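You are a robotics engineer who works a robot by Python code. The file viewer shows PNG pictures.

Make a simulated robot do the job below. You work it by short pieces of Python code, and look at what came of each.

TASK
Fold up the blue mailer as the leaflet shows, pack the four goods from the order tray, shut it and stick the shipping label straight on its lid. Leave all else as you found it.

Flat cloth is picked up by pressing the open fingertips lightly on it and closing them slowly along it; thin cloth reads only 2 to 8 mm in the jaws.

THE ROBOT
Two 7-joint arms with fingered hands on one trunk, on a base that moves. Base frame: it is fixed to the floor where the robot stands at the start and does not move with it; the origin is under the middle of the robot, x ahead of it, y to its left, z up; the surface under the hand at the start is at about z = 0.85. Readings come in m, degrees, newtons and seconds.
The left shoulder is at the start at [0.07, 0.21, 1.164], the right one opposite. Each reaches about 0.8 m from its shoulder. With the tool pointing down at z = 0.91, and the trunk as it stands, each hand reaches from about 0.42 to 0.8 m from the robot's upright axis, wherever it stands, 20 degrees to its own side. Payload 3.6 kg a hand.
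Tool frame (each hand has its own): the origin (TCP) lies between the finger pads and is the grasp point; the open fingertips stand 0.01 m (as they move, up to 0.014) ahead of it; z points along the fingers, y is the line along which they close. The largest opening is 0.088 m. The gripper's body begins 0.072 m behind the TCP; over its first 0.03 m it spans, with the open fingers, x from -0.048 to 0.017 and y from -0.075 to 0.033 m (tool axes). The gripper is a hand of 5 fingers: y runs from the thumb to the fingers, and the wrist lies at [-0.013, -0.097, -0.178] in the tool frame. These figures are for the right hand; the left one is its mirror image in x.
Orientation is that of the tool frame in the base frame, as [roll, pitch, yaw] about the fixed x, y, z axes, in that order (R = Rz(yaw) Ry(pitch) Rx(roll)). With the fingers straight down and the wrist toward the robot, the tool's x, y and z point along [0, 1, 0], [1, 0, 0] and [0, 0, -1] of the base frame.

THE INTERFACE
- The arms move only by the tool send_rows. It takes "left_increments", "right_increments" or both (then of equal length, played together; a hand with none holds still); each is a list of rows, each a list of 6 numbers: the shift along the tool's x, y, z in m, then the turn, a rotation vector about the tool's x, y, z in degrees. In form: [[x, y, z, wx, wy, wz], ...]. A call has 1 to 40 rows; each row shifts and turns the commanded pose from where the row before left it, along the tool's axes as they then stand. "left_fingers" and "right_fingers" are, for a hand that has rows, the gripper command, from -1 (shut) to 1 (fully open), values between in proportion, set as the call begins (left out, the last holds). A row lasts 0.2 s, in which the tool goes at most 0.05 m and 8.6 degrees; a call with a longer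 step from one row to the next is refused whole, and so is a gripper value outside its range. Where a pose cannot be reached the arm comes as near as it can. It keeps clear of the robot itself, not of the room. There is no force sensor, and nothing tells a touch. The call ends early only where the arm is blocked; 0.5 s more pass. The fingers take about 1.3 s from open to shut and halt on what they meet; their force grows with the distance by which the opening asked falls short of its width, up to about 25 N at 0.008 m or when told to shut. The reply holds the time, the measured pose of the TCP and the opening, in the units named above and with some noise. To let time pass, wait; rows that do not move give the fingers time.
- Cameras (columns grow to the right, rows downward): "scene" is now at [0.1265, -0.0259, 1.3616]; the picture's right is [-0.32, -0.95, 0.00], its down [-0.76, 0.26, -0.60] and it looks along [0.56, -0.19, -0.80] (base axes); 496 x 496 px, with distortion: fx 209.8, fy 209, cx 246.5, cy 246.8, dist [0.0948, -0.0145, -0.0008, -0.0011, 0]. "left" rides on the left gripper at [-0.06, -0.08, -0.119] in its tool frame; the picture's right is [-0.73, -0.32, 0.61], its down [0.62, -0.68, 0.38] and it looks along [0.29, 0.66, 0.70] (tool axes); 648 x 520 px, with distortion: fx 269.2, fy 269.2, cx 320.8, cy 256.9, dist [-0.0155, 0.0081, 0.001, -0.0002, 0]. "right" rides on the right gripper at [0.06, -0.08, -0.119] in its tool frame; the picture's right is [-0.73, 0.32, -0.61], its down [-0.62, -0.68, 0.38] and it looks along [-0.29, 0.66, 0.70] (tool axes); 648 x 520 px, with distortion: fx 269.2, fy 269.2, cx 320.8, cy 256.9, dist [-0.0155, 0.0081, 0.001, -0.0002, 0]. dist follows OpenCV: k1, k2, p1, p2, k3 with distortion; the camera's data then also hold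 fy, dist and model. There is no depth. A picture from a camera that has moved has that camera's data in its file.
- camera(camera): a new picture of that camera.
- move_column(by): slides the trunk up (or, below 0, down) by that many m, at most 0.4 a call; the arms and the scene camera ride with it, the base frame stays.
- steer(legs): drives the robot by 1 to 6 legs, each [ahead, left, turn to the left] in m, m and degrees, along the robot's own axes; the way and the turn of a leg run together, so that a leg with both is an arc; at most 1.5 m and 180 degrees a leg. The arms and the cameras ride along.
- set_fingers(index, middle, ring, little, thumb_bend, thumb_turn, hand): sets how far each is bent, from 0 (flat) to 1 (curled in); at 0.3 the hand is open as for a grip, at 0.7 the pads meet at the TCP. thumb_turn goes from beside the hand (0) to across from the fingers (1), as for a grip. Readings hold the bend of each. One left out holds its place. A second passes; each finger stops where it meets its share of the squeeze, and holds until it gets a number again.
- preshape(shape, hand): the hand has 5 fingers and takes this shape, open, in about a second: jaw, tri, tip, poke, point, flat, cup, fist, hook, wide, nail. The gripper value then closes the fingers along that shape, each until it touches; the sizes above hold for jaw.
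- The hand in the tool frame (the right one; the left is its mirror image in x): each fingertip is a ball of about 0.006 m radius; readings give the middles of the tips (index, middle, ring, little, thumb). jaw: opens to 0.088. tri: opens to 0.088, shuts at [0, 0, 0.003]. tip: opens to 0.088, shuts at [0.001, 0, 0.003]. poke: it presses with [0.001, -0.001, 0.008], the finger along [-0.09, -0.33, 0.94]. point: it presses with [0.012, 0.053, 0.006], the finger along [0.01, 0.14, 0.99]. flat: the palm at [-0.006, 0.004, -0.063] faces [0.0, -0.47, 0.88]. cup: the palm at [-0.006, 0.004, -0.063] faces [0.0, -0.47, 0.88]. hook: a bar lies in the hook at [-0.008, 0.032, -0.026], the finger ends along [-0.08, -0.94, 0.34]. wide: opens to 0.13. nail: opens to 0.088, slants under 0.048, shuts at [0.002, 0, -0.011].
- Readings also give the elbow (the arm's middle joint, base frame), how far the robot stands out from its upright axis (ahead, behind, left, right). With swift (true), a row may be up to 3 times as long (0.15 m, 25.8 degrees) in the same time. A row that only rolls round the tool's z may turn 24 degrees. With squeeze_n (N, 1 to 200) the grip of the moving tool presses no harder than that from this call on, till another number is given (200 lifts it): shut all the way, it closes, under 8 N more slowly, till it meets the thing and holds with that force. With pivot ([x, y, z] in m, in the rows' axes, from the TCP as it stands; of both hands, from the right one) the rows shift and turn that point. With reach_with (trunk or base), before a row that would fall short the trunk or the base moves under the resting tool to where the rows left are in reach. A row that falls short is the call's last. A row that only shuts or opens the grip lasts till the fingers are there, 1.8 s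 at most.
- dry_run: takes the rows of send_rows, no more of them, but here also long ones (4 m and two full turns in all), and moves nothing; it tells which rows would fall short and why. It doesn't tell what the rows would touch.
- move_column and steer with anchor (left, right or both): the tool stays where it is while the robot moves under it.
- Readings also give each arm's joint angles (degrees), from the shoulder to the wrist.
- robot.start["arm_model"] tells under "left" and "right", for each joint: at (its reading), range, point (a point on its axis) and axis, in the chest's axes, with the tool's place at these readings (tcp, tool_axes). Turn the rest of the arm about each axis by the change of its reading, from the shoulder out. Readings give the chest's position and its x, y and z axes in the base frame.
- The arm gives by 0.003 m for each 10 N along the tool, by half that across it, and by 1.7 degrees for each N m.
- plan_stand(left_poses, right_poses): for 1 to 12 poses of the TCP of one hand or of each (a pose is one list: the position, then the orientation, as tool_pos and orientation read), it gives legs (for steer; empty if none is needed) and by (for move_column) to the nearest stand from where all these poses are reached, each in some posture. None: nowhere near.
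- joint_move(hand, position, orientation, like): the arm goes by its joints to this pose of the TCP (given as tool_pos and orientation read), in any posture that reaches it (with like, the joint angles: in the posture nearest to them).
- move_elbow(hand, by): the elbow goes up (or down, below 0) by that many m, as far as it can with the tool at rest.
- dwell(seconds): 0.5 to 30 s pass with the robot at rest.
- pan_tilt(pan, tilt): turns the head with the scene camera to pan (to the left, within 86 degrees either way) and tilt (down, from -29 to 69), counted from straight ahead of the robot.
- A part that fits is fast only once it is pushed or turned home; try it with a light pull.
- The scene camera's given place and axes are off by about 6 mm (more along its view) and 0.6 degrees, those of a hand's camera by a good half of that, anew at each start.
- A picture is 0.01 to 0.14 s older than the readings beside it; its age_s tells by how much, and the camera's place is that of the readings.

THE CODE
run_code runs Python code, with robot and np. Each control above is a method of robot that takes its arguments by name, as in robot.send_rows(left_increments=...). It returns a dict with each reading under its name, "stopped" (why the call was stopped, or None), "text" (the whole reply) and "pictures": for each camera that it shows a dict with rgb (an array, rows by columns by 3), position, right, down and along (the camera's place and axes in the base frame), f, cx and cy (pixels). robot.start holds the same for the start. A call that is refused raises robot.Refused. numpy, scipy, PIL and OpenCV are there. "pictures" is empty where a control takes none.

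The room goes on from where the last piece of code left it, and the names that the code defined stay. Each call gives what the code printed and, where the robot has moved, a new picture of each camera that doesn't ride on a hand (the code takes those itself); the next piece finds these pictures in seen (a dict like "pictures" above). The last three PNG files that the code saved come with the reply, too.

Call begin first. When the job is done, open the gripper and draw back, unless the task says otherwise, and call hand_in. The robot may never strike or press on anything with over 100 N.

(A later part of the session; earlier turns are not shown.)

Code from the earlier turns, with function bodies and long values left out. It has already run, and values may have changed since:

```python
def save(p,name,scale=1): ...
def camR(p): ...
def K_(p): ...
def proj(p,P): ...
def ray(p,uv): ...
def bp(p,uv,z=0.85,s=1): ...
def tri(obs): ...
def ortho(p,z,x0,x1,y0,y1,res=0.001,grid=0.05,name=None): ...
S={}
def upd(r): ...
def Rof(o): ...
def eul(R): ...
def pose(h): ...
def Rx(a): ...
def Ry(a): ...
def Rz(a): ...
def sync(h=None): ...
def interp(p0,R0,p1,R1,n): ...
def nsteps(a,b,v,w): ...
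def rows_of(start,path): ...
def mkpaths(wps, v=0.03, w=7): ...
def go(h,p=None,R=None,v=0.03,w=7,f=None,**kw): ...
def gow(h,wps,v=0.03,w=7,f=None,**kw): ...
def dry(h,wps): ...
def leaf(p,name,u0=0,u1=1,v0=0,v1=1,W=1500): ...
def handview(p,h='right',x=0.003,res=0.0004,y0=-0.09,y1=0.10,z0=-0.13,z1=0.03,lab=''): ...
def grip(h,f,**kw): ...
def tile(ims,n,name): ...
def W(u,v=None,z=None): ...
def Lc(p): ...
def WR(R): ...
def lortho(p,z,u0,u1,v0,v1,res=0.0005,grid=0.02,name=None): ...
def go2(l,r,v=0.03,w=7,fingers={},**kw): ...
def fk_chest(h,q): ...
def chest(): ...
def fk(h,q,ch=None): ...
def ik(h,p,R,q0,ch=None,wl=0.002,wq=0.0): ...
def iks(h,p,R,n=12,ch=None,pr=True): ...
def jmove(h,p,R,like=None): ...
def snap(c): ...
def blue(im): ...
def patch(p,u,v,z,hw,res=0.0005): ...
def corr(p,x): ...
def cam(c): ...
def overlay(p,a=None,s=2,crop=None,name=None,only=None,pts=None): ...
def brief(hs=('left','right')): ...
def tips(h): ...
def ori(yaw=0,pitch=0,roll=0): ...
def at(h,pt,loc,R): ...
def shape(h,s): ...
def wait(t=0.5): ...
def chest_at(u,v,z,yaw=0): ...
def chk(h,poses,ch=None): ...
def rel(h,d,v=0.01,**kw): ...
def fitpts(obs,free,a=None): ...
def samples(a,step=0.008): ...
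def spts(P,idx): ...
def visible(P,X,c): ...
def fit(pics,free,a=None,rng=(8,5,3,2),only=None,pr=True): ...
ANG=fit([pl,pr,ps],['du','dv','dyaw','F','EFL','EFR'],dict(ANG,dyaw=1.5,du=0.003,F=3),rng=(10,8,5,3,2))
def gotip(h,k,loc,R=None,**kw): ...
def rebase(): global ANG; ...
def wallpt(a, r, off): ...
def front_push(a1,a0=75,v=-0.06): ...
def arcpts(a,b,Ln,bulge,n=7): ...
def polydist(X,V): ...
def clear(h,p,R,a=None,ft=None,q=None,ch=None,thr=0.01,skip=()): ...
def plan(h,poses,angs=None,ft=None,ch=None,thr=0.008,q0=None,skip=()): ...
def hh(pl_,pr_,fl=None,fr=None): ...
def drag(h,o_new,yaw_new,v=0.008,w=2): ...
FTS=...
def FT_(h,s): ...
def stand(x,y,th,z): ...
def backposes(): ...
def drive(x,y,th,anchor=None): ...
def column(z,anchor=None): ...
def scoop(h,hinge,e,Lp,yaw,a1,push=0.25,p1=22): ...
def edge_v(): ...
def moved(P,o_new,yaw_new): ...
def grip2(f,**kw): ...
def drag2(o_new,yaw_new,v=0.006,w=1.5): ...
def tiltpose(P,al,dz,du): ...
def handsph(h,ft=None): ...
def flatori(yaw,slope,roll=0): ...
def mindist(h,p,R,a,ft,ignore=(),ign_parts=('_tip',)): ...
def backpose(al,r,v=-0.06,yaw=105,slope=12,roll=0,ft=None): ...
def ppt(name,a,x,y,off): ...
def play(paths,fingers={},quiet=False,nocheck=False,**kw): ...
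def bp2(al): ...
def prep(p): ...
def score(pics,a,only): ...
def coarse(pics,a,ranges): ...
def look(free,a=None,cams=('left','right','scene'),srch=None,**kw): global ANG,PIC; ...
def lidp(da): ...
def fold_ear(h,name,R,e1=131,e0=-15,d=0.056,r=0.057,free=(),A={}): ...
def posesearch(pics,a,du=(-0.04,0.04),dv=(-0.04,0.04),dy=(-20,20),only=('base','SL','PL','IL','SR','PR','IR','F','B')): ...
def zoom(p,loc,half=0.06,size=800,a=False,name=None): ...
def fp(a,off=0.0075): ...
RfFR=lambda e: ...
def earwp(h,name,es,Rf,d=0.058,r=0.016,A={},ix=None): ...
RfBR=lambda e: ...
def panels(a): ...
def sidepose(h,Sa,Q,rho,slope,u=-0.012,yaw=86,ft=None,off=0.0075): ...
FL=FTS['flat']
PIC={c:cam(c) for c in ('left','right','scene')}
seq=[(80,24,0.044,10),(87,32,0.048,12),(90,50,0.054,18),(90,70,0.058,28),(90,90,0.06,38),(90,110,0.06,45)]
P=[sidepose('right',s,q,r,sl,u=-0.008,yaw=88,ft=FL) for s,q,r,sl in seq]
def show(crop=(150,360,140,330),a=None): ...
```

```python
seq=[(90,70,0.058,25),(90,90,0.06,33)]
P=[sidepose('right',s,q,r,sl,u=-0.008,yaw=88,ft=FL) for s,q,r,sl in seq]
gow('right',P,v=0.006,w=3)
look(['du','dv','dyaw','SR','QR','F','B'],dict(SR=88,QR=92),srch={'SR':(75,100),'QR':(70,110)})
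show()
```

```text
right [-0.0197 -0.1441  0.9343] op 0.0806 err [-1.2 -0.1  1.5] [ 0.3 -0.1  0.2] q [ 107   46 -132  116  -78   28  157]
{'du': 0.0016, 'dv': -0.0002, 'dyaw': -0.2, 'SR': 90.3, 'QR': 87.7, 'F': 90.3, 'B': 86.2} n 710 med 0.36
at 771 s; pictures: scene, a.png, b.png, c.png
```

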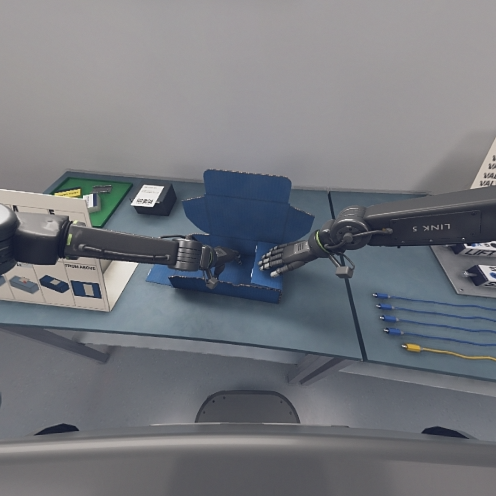

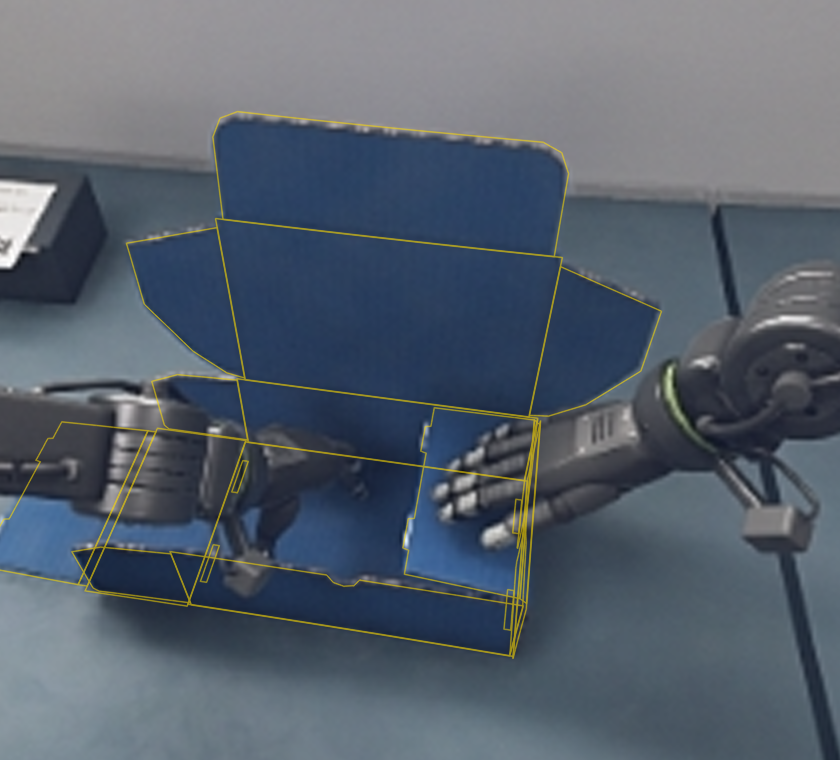

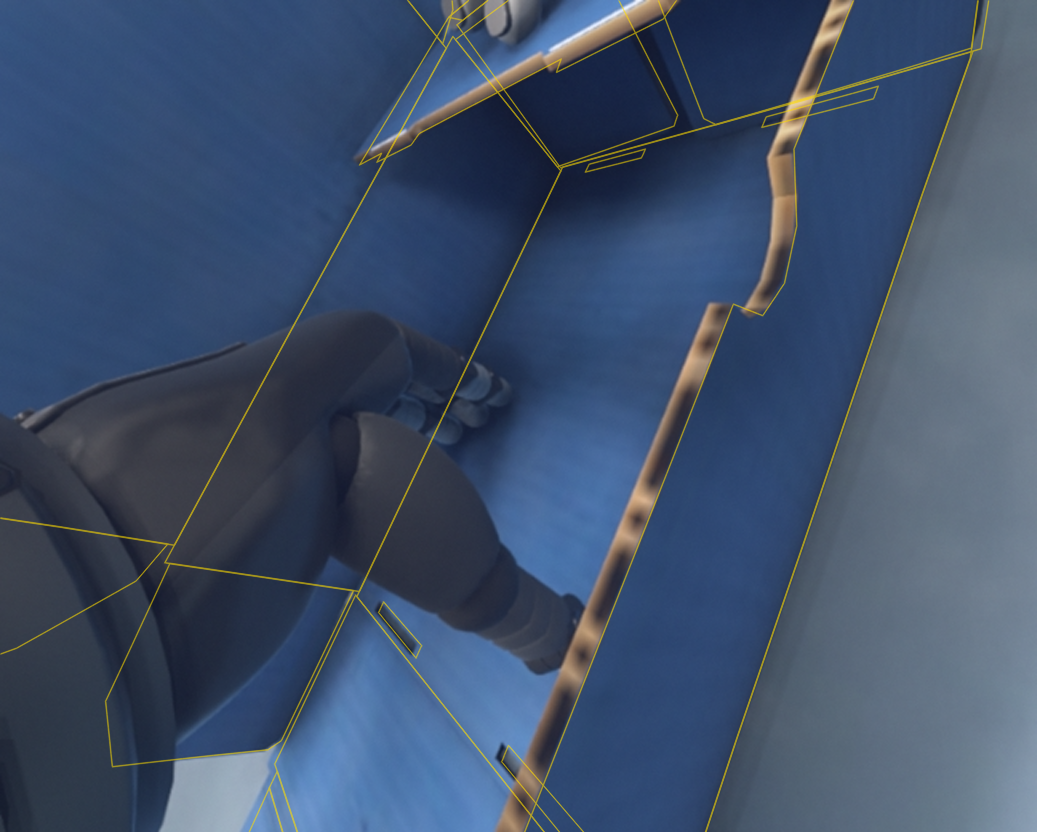

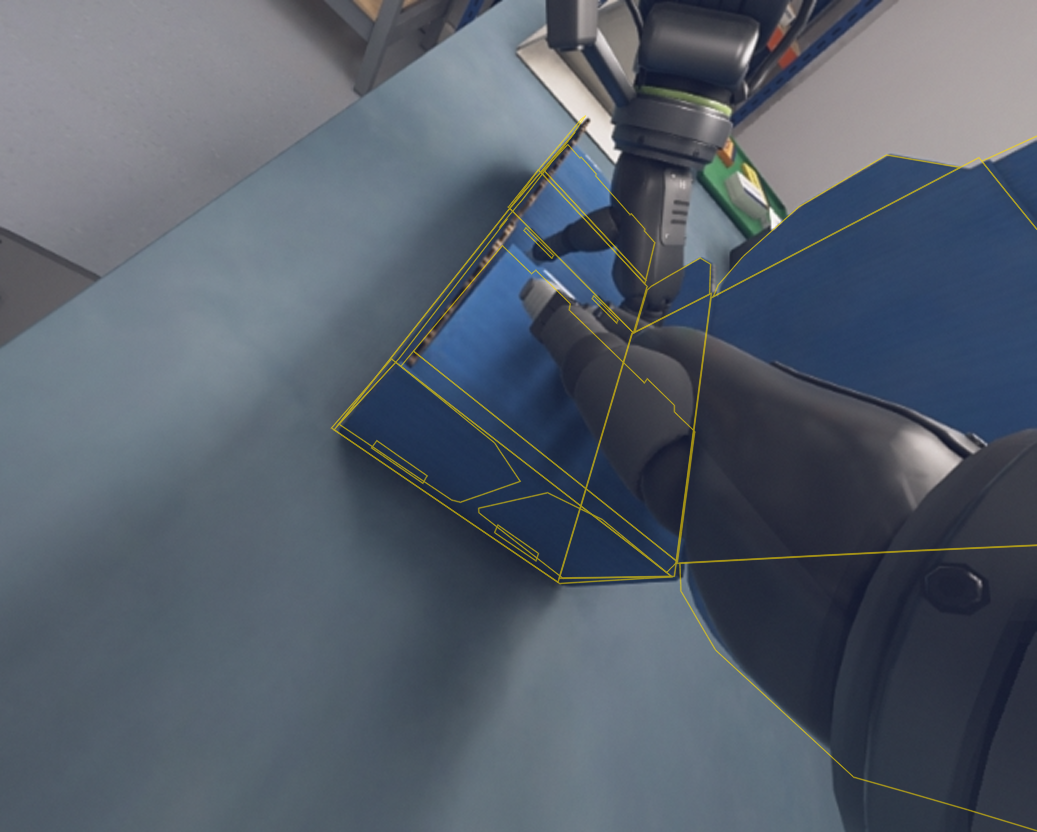

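```python
print([k for k in S.keys()])
print(S.get('right_fingers'), S.get('right_bends'))
for t in (0.3,0.6,1.0):
    upd(robot.set_fingers(hand='right',thumb_turn=t,thumb_bend=0.1))
    print(t,np.round(S['right_fingertips'][4],3),np.round(tips('right')[[1,4]],4).tolist())
print([ (k,S[k]) for k in S if 'bend' in k])
```

```text
['stopped', 't', 'left_tool_pos', 'left_orientation', 'left_opening', 'left_shape', 'left_bend', 'left_fingertips', 'left_joint angles', 'left_elbow', 'right_tool_pos', 'right_orientation', 'right_opening', 'right_shape', 'right_bend', 'right_fingertips', 'right_joint angles', 'right_elbow', 'trunk travel left (down, up)', 'robot x, y, heading', 'stands out', 'chest position', 'chest axes', 'head pan, tilt', "right joints allow a turn about the tool's z of", "left joints allow a turn about the tool's z of", 'right hand out of reach, approached as far as the arm can']
None None
0.3 [ 0.077 -0.032 -0.034] [[-0.0075, -0.0542, 0.9423], [-0.0973, -0.1713, 0.9701]]
0.6 [ 0.051 -0.06  -0.018] [[-0.0075, -0.0542, 0.9423], [-0.0723, -0.2016, 0.9567]]
1.0 [ 0.002 -0.06  -0.003] [[-0.0075, -0.0542, 0.9423], [-0.0235, -0.204, 0.9415]]
[('left_bend', [0.3, 0.3, 0.3, 0.32, 0.35, 0.97]), ('right_bend', [0.0, 0.0, 0.0, 0.01, 0.16, 0.95])]
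at 775 s; pictures: scene
```

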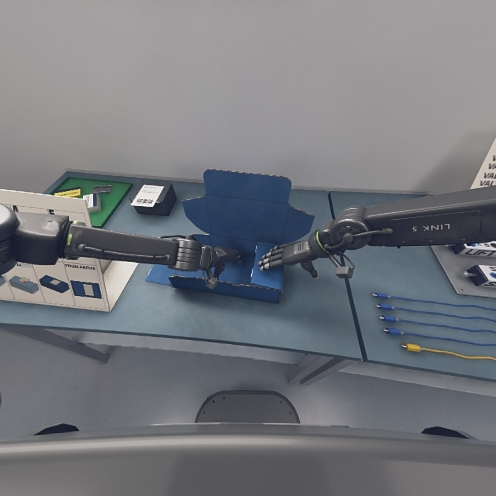

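```python
def fing(h,b,**kw):
    upd(robot.set_fingers(hand=h,index=b,middle=b,ring=b,little=b,**kw))
FB={0.0:np.array(S['right_fingertips'])}
tgt=np.array([-0.008,-0.055,0.9415])
bs=[0.05,0.10,0.15,0.20,0.25,0.30];ps=[-2,2,6,10,13,16]
prev=np.array(S['right_fingertips'][1]);dlt=np.array([0,-0.004,0.005])
for b,pt in zip(bs,ps):
    R=ori(89,pt)
    go('right',*at('right',prev+dlt*0.5,tgt,R),v=0.01,w=4,quiet=True)
    fing('right',b)
    cur=np.array(S['right_fingertips'][1]);dlt=cur-prev;prev=cur;FB[b]=np.array(S['right_fingertips'])
    print(b,np.round(cur,4),np.round(tips('right')[[0,1,2,4]],4).tolist())
go('right',*at('right',prev,tgt,R),v=0.01,w=4)
look(['du','dv','dyaw','SR','QR','F','B'],dict(SR=88,QR=92),srch={'SR':(70,100),'QR':(70,110)})
show()
```

```text
0.05 [-0.0089  0.0896 -0.0161] [[-0.0279, -0.0648, 0.945], [-0.0092, -0.0522, 0.9445], [0.0091, -0.065, 0.9435], [-0.021, -0.2032, 0.9369]]
0.1 [-0.0086  0.083  -0.0091] [[-0.0251, -0.0707, 0.9379], [-0.0083, -0.0609, 0.9351], [0.0087, -0.0706, 0.9364], [-0.02, -0.2047, 0.9242]]
0.15 [-0.0092  0.0853 -0.0113] [[-0.0263, -0.0646, 0.9459], [-0.0092, -0.0506, 0.9494], [0.0061, -0.069, 0.9428], [-0.0215, -0.1971, 0.9264]]
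0.2 [-0.0098  0.0678 -0.0009] [[-0.0265, -0.0762, 0.9305], [-0.0105, -0.07, 0.9287], [0.0048, -0.0764, 0.932], [-0.0229, -0.1989, 0.908]]
0.25 [-0.0091  0.0623  0.0003] [[-0.0264, -0.0581, 0.945], [-0.0113, -0.0524, 0.9462], [0.0039, -0.0597, 0.9473], [-0.0228, -0.1751, 0.9218]]
0.3 [-0.0091  0.0482  0.0042] [[-0.0228, -0.0646, 0.9373], [-0.0084, -0.0651, 0.9364], [0.0068, -0.0636, 0.941], [-0.0197, -0.1739, 0.9132]]
right [-0.0185 -0.1029  0.9332] op 0.0964 err [-0.6 -0.5  0.9] [ 0.1 -0.2  0.1] q [  87   54 -115  114  -60   19  127]
{'du': 0.002, 'dv': -0.0009, 'dyaw': -0.0, 'SR': 84.0, 'QR': 96.2, 'F': 90.9, 'B': 86.2} n 758 med 0.47
at 790 s; pictures: scene, a.png, b.png, c.png
```

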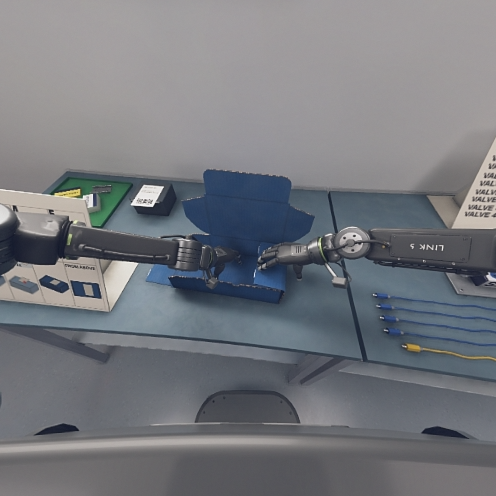

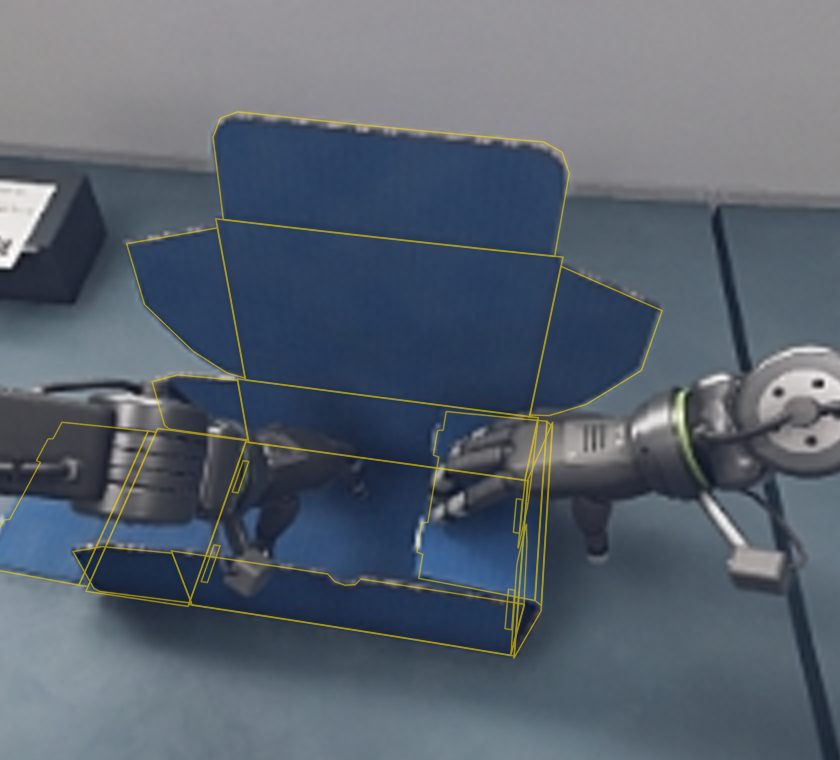

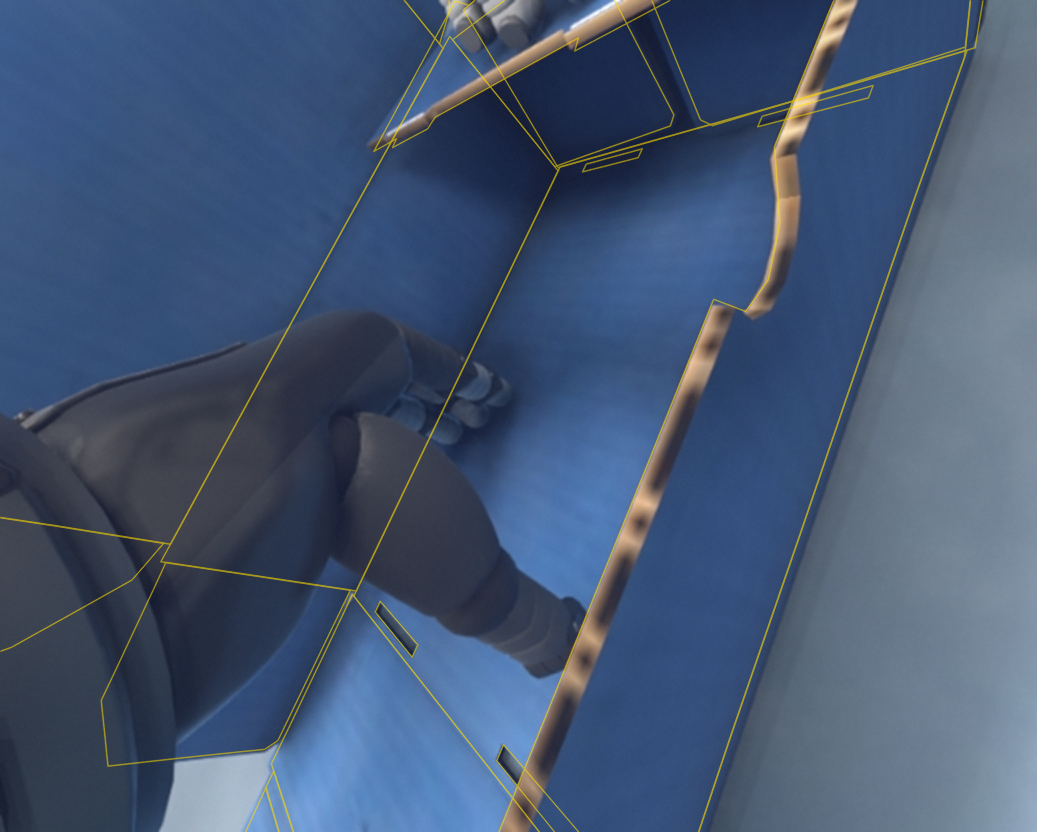

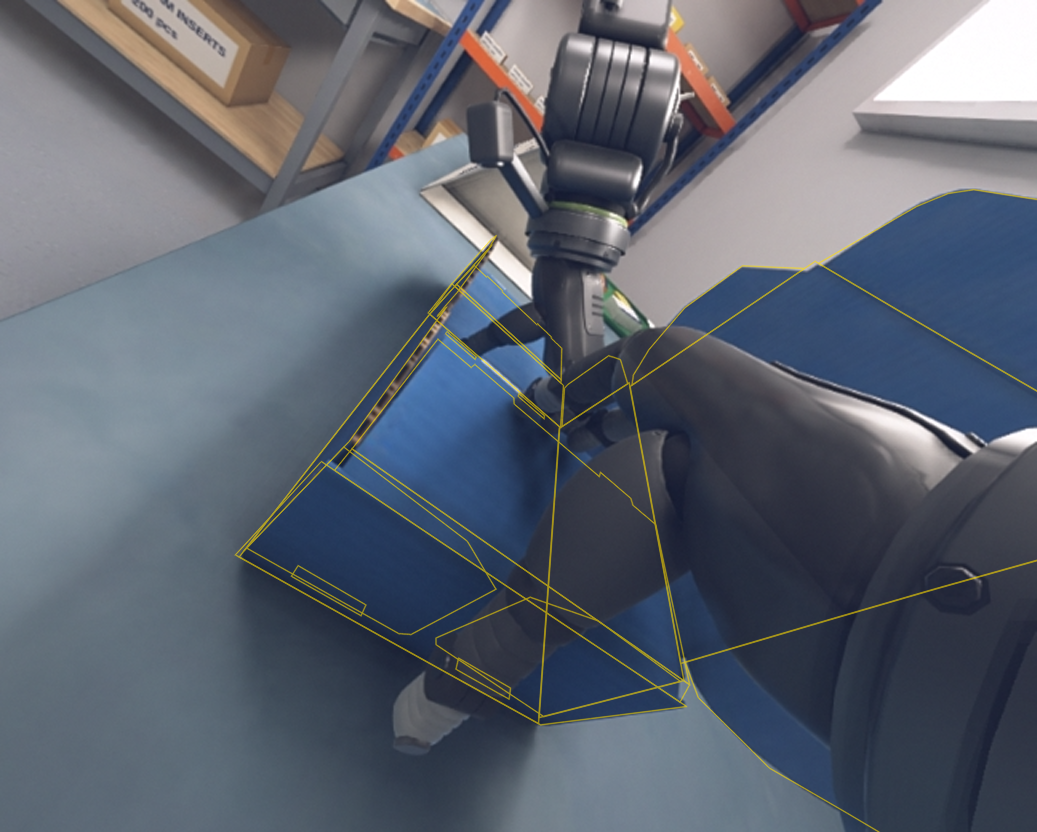

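```python
TB={}
for t in (0.3,0.42,0.5):
    upd(robot.set_fingers(hand='right',thumb_turn=1.0,thumb_bend=t))
    TB[t]=np.array(S['right_fingertips'][4])
    print(t,S['right_bend'],np.round(S['right_fingertips'][4],4),np.round(tips('right')[[1,4]],4).tolist())
look(['du','dv','dyaw','SR','QR','F','B'],srch={'SR':(75,100),'QR':(80,110)})
show()
```

```text
0.3 [0.31, 0.31, 0.3, 0.31, 0.35, 0.97] [-0.0005 -0.0492  0.0015] [[-0.0085, -0.0544, 0.9442], [-0.0198, -0.1496, 0.9175]]
0.42 [0.31, 0.3, 0.3, 0.31, 0.46, 0.98] [ 0.0004 -0.0373  0.0022] [[-0.0078, -0.0544, 0.943], [-0.0203, -0.138, 0.9201]]
0.5 [0.31, 0.29, 0.3, 0.31, 0.6, 0.99] [-0.0009 -0.0304  0.002 ] [[-0.0085, -0.0532, 0.944], [-0.0188, -0.1315, 0.9223]]
{'du': 0.002, 'dv': -0.0009, 'dyaw': -0.0, 'SR': 87.4, 'QR': 90.7, 'F': 90.9, 'B': 86.1} n 729 med 0.46
at 796 s; pictures: scene, a.png, b.png, c.png
```

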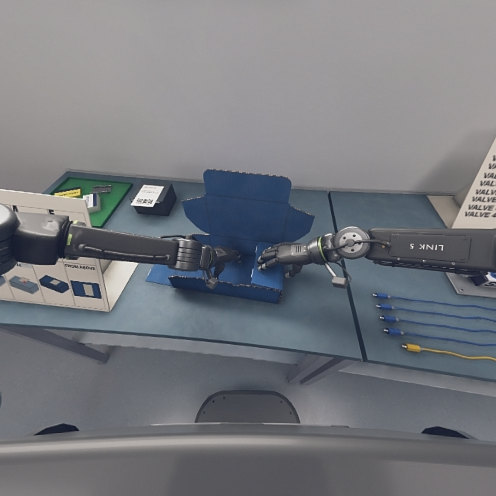

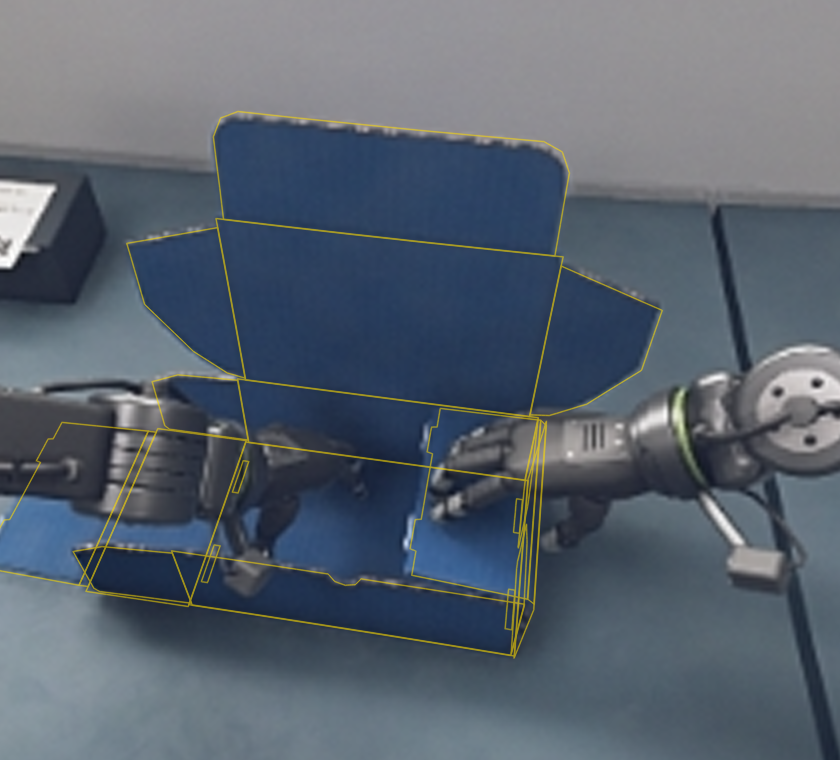

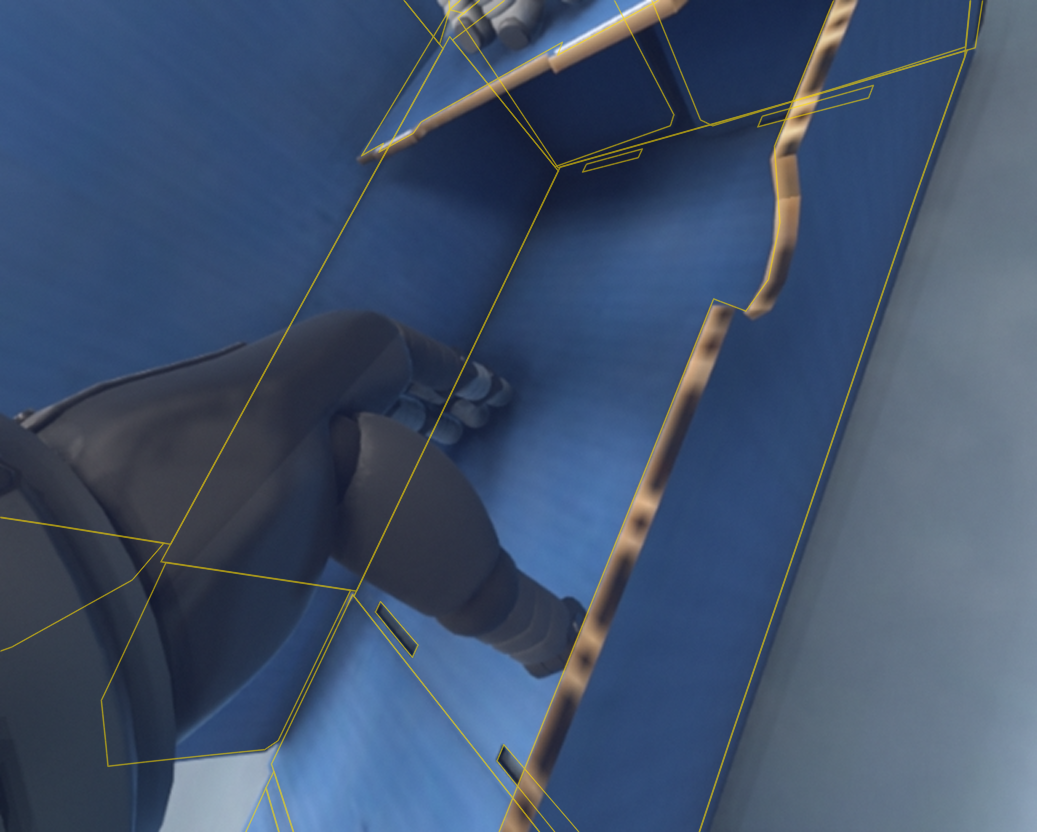

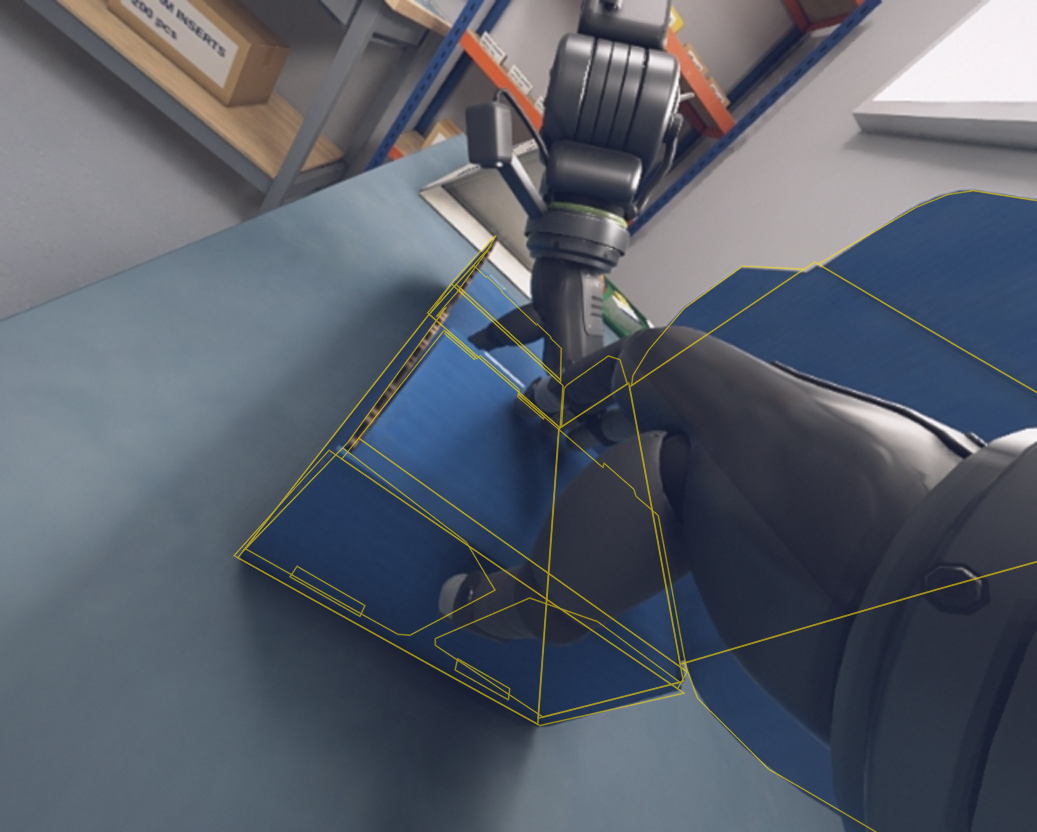

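```python
def rollpose(h,Q,rho,pitch,Sa=90,u=-0.008,yaw=89,vth=0.128):
    k='R' if h=='right' else 'L';sg=1 if h=='right' else -1
    c=ppt('I'+k,{'S'+k:Sa,'Q'+k:Q},rho,u,-0.0075)
    vt=-sg*vth+ANG['dv'];dist=abs(c[1]-vt)/np.cos(np.radians(pitch))
    R=ori(sg*yaw,pitch);p,_=at(h,[-0.009*sg,dist/2,0.003],c,R)
    f=2*(dist-0.012)/0.088-1
    return (p,R),f,dist
steps=[(92,0.058,16),(102,0.055,14),(114,0.053,12),(126,0.051,10),(137,0.05,8),(147,0.049,6),(156,0.048,5),(164,0.047,4),(171,0.046,3),(177,0.045,2)]
RP=[rollpose('right',*s) for s in steps]
for s,(Pp,f,d) in zip(steps,RP): print(s,np.round(Lc(Pp[0]),4),round(f,2),round(d,4))
for (s,(Pp,f,d)) in list(zip(steps,RP))[::3]:
    ft=np.array(FTS['jaw']);ft[:4,1]=d/2;ft[4,1]=-d/2
    plan('right',[Pp],[dict(SR=90,QR=s[0])],ft=ft,thr=0.012)
shape('right','jaw');print(np.round(tips('right')[[1,4]],4).tolist())
for s,(Pp,f,d) in list(zip(steps,RP))[:4]:
    go('right',*Pp,v=0.006,w=2,f=f,quiet=True);print(s,S['right_opening'],np.round(tips('right')[[0,1,2,4]],4).tolist())
look(['du','dv','dyaw','SR','QR','F','B'],dict(QR=126),srch={'SR':(75,100),'QR':(100,140)})
show()
```

```text
(92, 0.058, 16) [-0.0157 -0.0939  0.932 ] 0.41 0.0741
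(102, 0.055, 14) [-0.0156 -0.095   0.9236] 0.34 0.0709
(114, 0.053, 12) [-0.0156 -0.0966  0.9141] 0.25 0.0668
(126, 0.051, 10) [-0.0156 -0.0993  0.9059] 0.11 0.0608
(137, 0.05, 8) [-0.0155 -0.1021  0.8993] -0.03 0.0546
(147, 0.049, 6) [-0.0155 -0.1052  0.8945] -0.18 0.048
(156, 0.048, 5) [-0.0154 -0.1083  0.8908] -0.33 0.0414
(164, 0.047, 4) [-0.0154 -0.1114  0.8886] -0.47 0.0352
(171, 0.046, 3) [-0.0153 -0.1141  0.8875] -0.6 0.0296
(177, 0.045, 2) [-0.0153 -0.1164  0.8872] -0.71 0.0249
r [-0.016 -0.094  0.932] [  84   52 -111  112  -64   21  131] m32 | middle_tip/IR:0 thumb_tip/SR:1 index_tip/IR:1 ring_tip/IR:3 thumb_tip/PR:4 thumb_tip/EFR:5 thumb/PR:9 thumb/SR:9
r [-0.016 -0.099  0.906] [  84   49 -114  110  -74   22  141] m31 | middle_tip/IR:0 thumb_tip/SR:1 index_tip/IR:1 ring_tip/IR:2 thumb_tip/EFR:4 thumb/SR:9 thumb/EFR:12
r [-0.015 -0.108  0.891] [  82   49 -112  109  -83   27  149] m23 | middle_tip/IR:0 thumb_tip/SR:1 index_tip/IR:1 ring_tip/IR:1 thumb_tip/EFR:4 little_tip/IR:6 thumb/SR:9 index/IR:11
r [-0.015 -0.116  0.887] [  81   49 -110  110  -87   31  152] m20 | ring_tip/IR:0 little_tip/IR:0 middle_tip/IR:0 index_tip/IR:0 thumb_tip/SR:1 thumb_tip/EFR:4 little_tip/EBR:5 ring_tip/EBR:5
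[[-0.0086, -0.0532, 0.944], [-0.0206, -0.1506, 0.918]]
(92, 0.058, 16) 0.0631 [[-0.022, -0.0636, 0.9365], [-0.0078, -0.0607, 0.9383], [0.0065, -0.0626, 0.9414], [-0.0182, -0.126, 0.9182]]
(102, 0.055, 14) 0.0511 [[-0.0218, -0.0647, 0.9303], [-0.0076, -0.064, 0.9298], [0.0067, -0.0707, 0.9314], [-0.0172, -0.1261, 0.9146]]
(114, 0.053, 12) 0.0557 [[-0.0213, -0.064, 0.9199], [-0.0072, -0.064, 0.9194], [0.0067, -0.0648, 0.9227], [-0.018, -0.1297, 0.9057]]
(126, 0.051, 10) 0.0497 [[-0.0229, -0.0662, 0.9091], [-0.0085, -0.0668, 0.9097], [0.0049, -0.0681, 0.9118], [-0.0191, -0.1288, 0.8979]]
{'du': 0.0022, 'dv': 0.0016, 'dyaw': -0.4, 'SR': 88.6, 'QR': 126.9, 'F': 90.3, 'B': 86.0} n 665 med 0.37
at 803 s; pictures: scene, a.png, b.png, c.png
```

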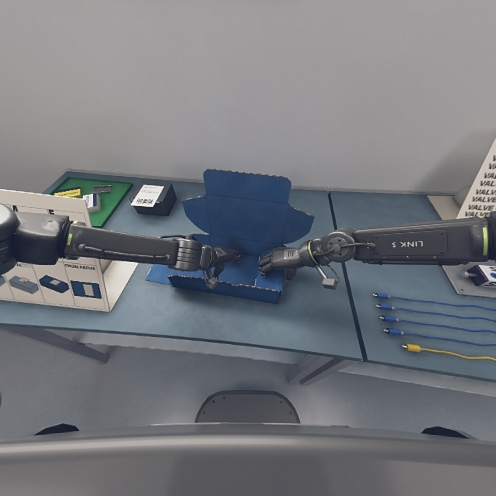

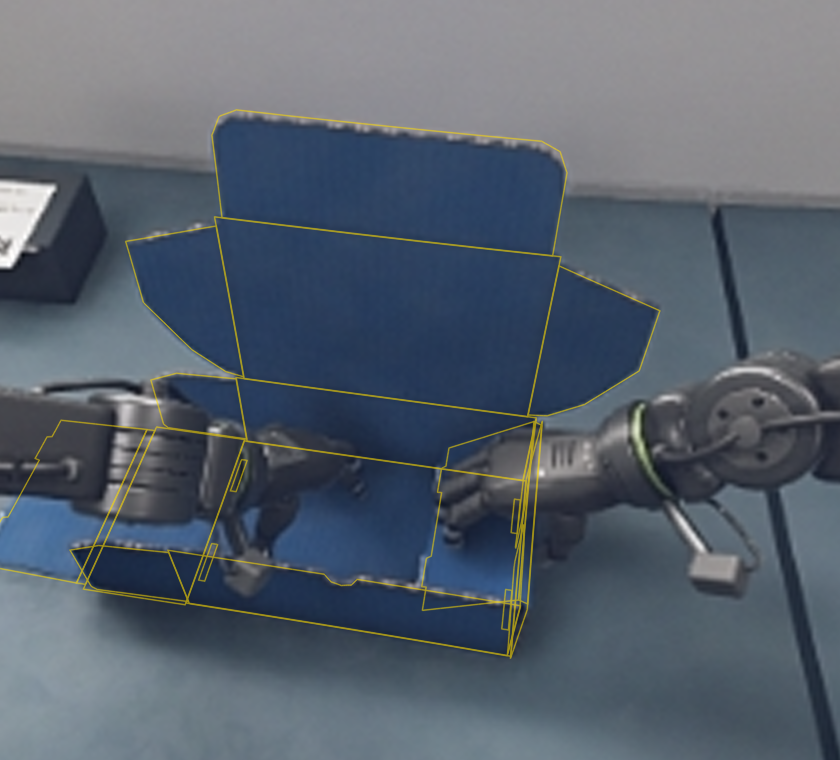

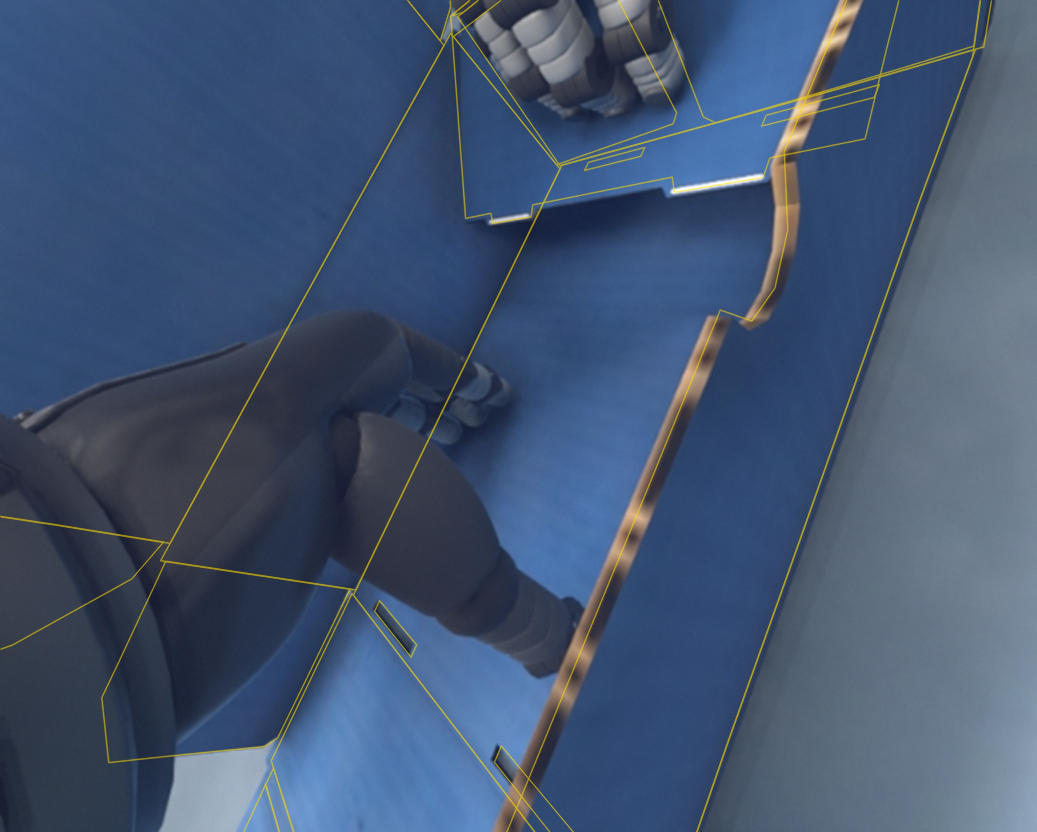

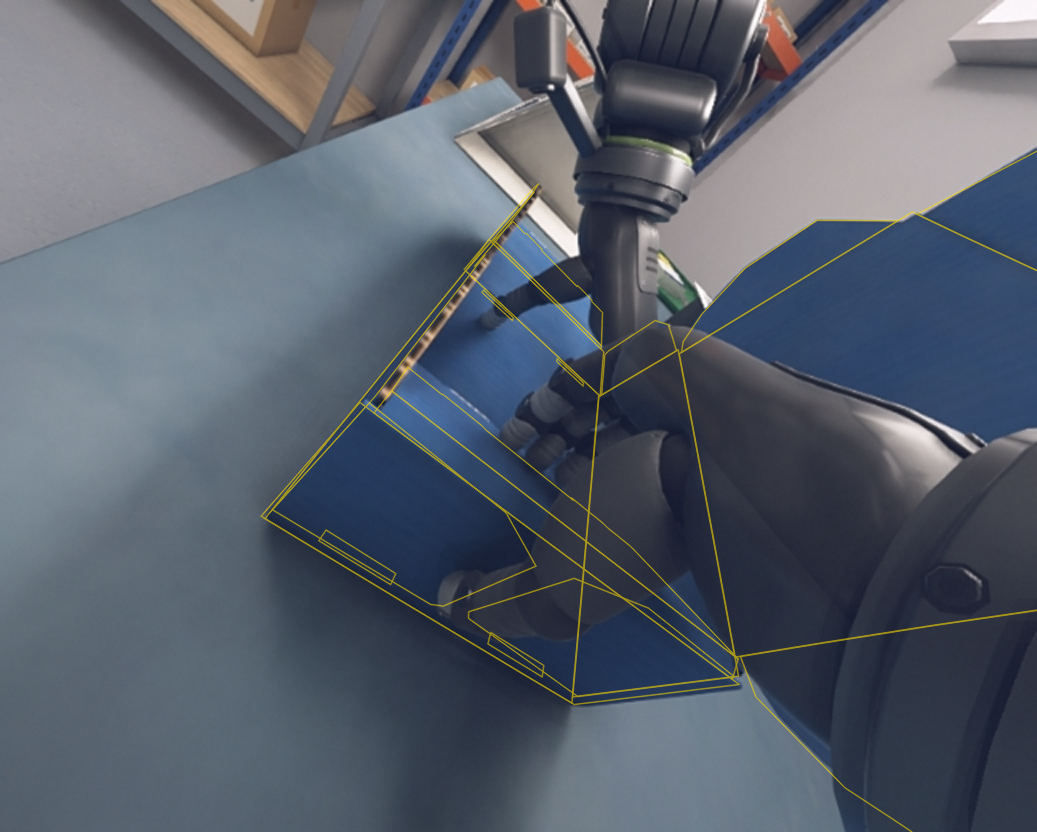

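```python
ANG['dv']=0.001
RP=[rollpose('right',*s) for s in steps]
for s,(Pp,f,d) in list(zip(steps,RP))[4:9]:
    go('right',*Pp,v=0.006,w=2,f=f,quiet=True);print(s,S['right_opening'],np.round(tips('right')[[0,1,2,4]],4).tolist())
look(['du','dv','dyaw','SR','QR','F','B'],dict(QR=170),srch={'SR':(75,100),'QR':(150,182)})
show()
```

```text
(137, 0.05, 8) 0.0386 [[-0.0221, -0.0753, 0.9007], [-0.0084, -0.0742, 0.9014], [0.0064, -0.0772, 0.9041], [-0.0172, -0.1235, 0.8945]]
(147, 0.049, 6) 0.0338 [[-0.0221, -0.0795, 0.8948], [-0.0085, -0.0788, 0.8956], [0.0058, -0.081, 0.8982], [-0.018, -0.1248, 0.8916]]
(156, 0.048, 5) 0.0274 [[-0.0209, -0.0907, 0.8908], [-0.0068, -0.0886, 0.8899], [0.0072, -0.0897, 0.8924], [-0.0173, -0.1233, 0.8891]]
(164, 0.047, 4) 0.0218 [[-0.0217, -0.0921, 0.8886], [-0.0071, -0.091, 0.8887], [0.0074, -0.0917, 0.8911], [-0.0163, -0.1229, 0.887]]
(171, 0.046, 3) 0.0217 [[-0.0214, -0.0939, 0.8878], [-0.0079, -0.0928, 0.8886], [0.0062, -0.0933, 0.8913], [-0.0179, -0.1239, 0.8891]]
{'du': 0.0014, 'dv': 0.0003, 'dyaw': -0.7, 'SR': 89.3, 'QR': 153.3, 'F': 90.2, 'B': 86.4} n 687 med 0.34
at 810 s; pictures: scene, a.png, b.png, c.png
```

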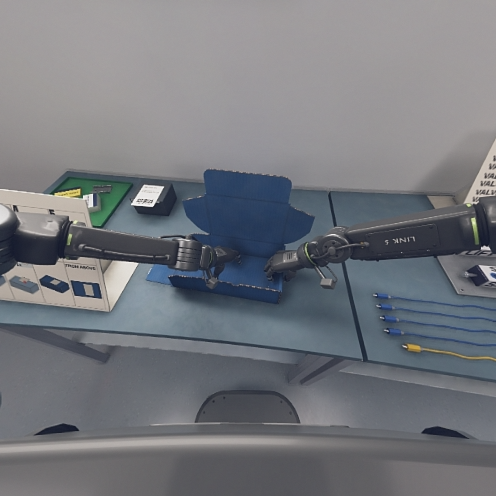

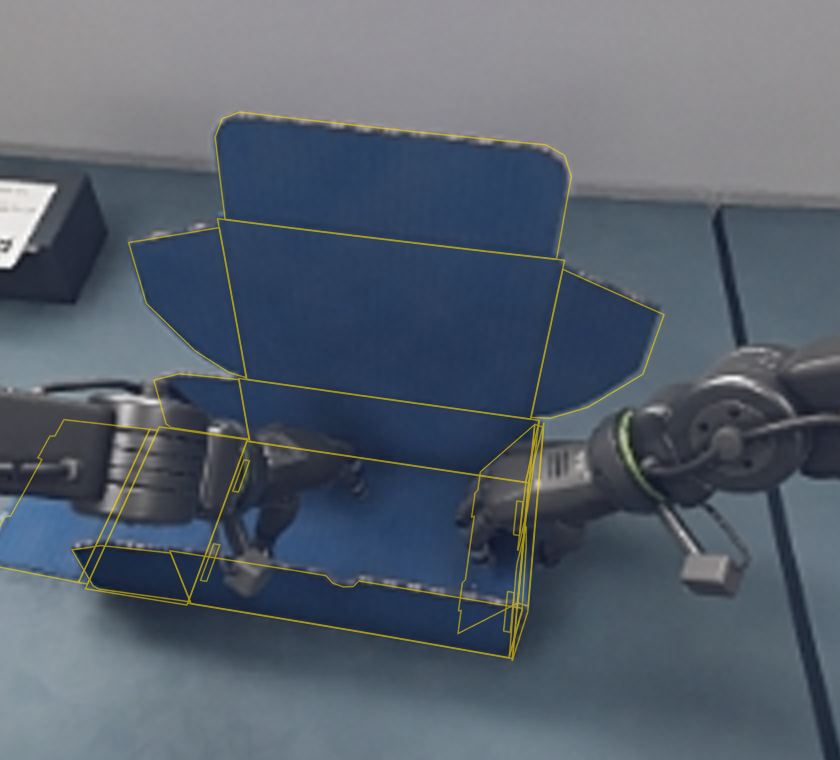

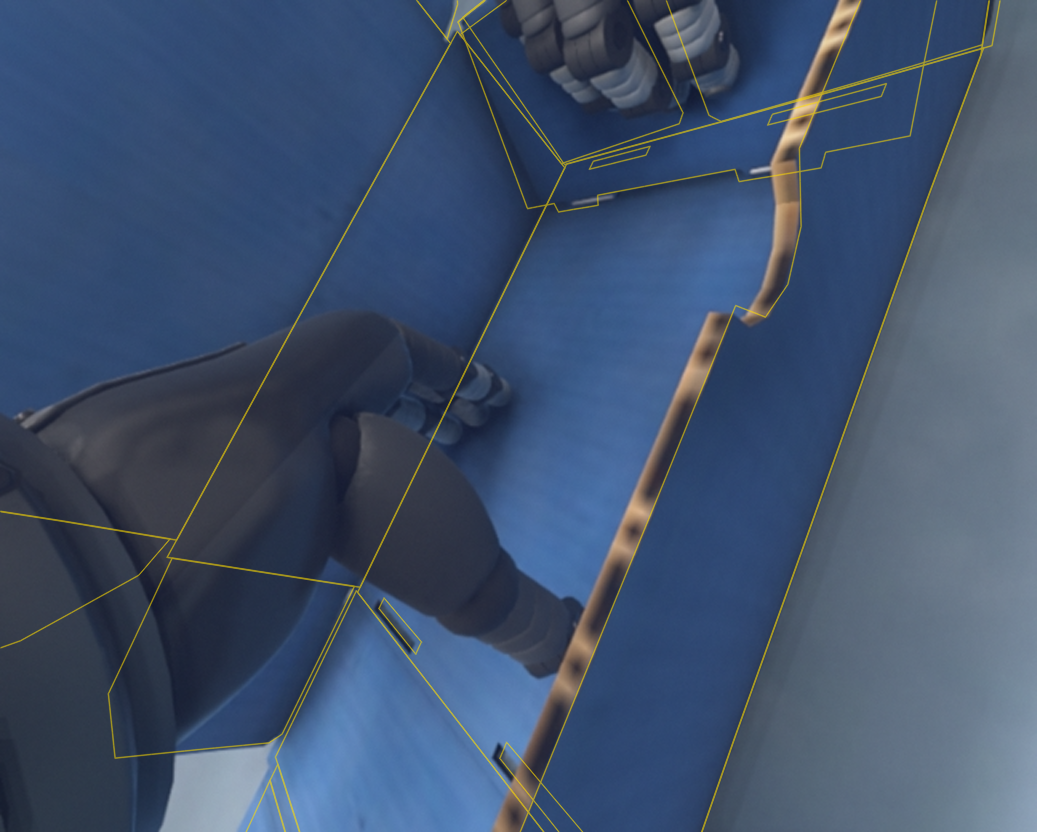

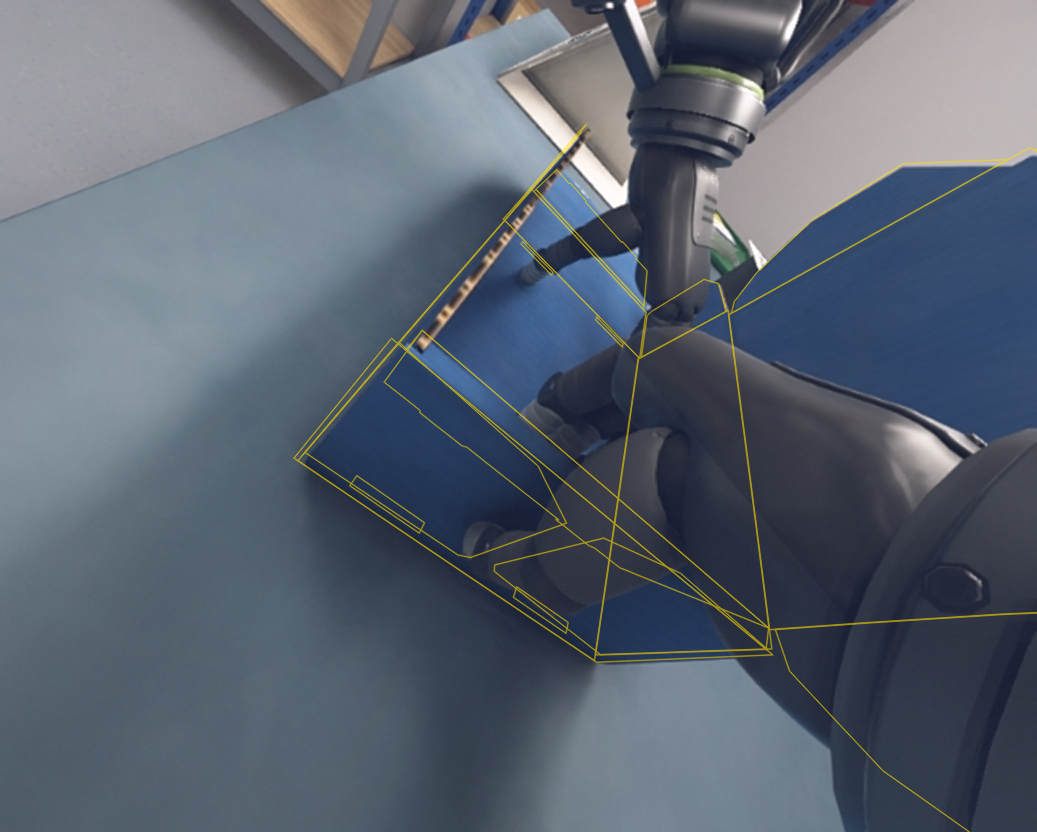

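```python
s,(Pp,f,d)=steps[9],RP[9]
go('right',*Pp,v=0.006,w=2,f=-0.8,quiet=True);wait(0.5);print(s,S['right_opening'],np.round(tips('right')[[0,1,2,4]],4).tolist())
brief()
PIC={c:cam(c) for c in ('left','right','scene')}
ANG['QR']=170
i1=zoom(PIC['left'],(0.0,-0.105,0.865),half=0.08,size=900,name='a.png');overlay(PIC['right'],s=1.6,name='c.png')
```

```text
(177, 0.045, 2) 0.018 [[-0.0232, -0.0931, 0.8876], [-0.0061, -0.0936, 0.8884], [0.0066, -0.0937, 0.8905], [-0.0153, -0.1217, 0.8873]]
left [0.0028 0.0476 0.8601] op 0.0808 err [0.7 3.8 5.1] [-0.4 -1.   0.1] q [  86   37 -121  109   35  -33   61]
right [-0.0157 -0.1097  0.8901] op 0.018 err [-0.   4.8  2.9] [ 0.5 -0.1  0.4] q [  98   42 -132  110  -71   16  146]
at 813 s; pictures: scene, a.png, c.png
```

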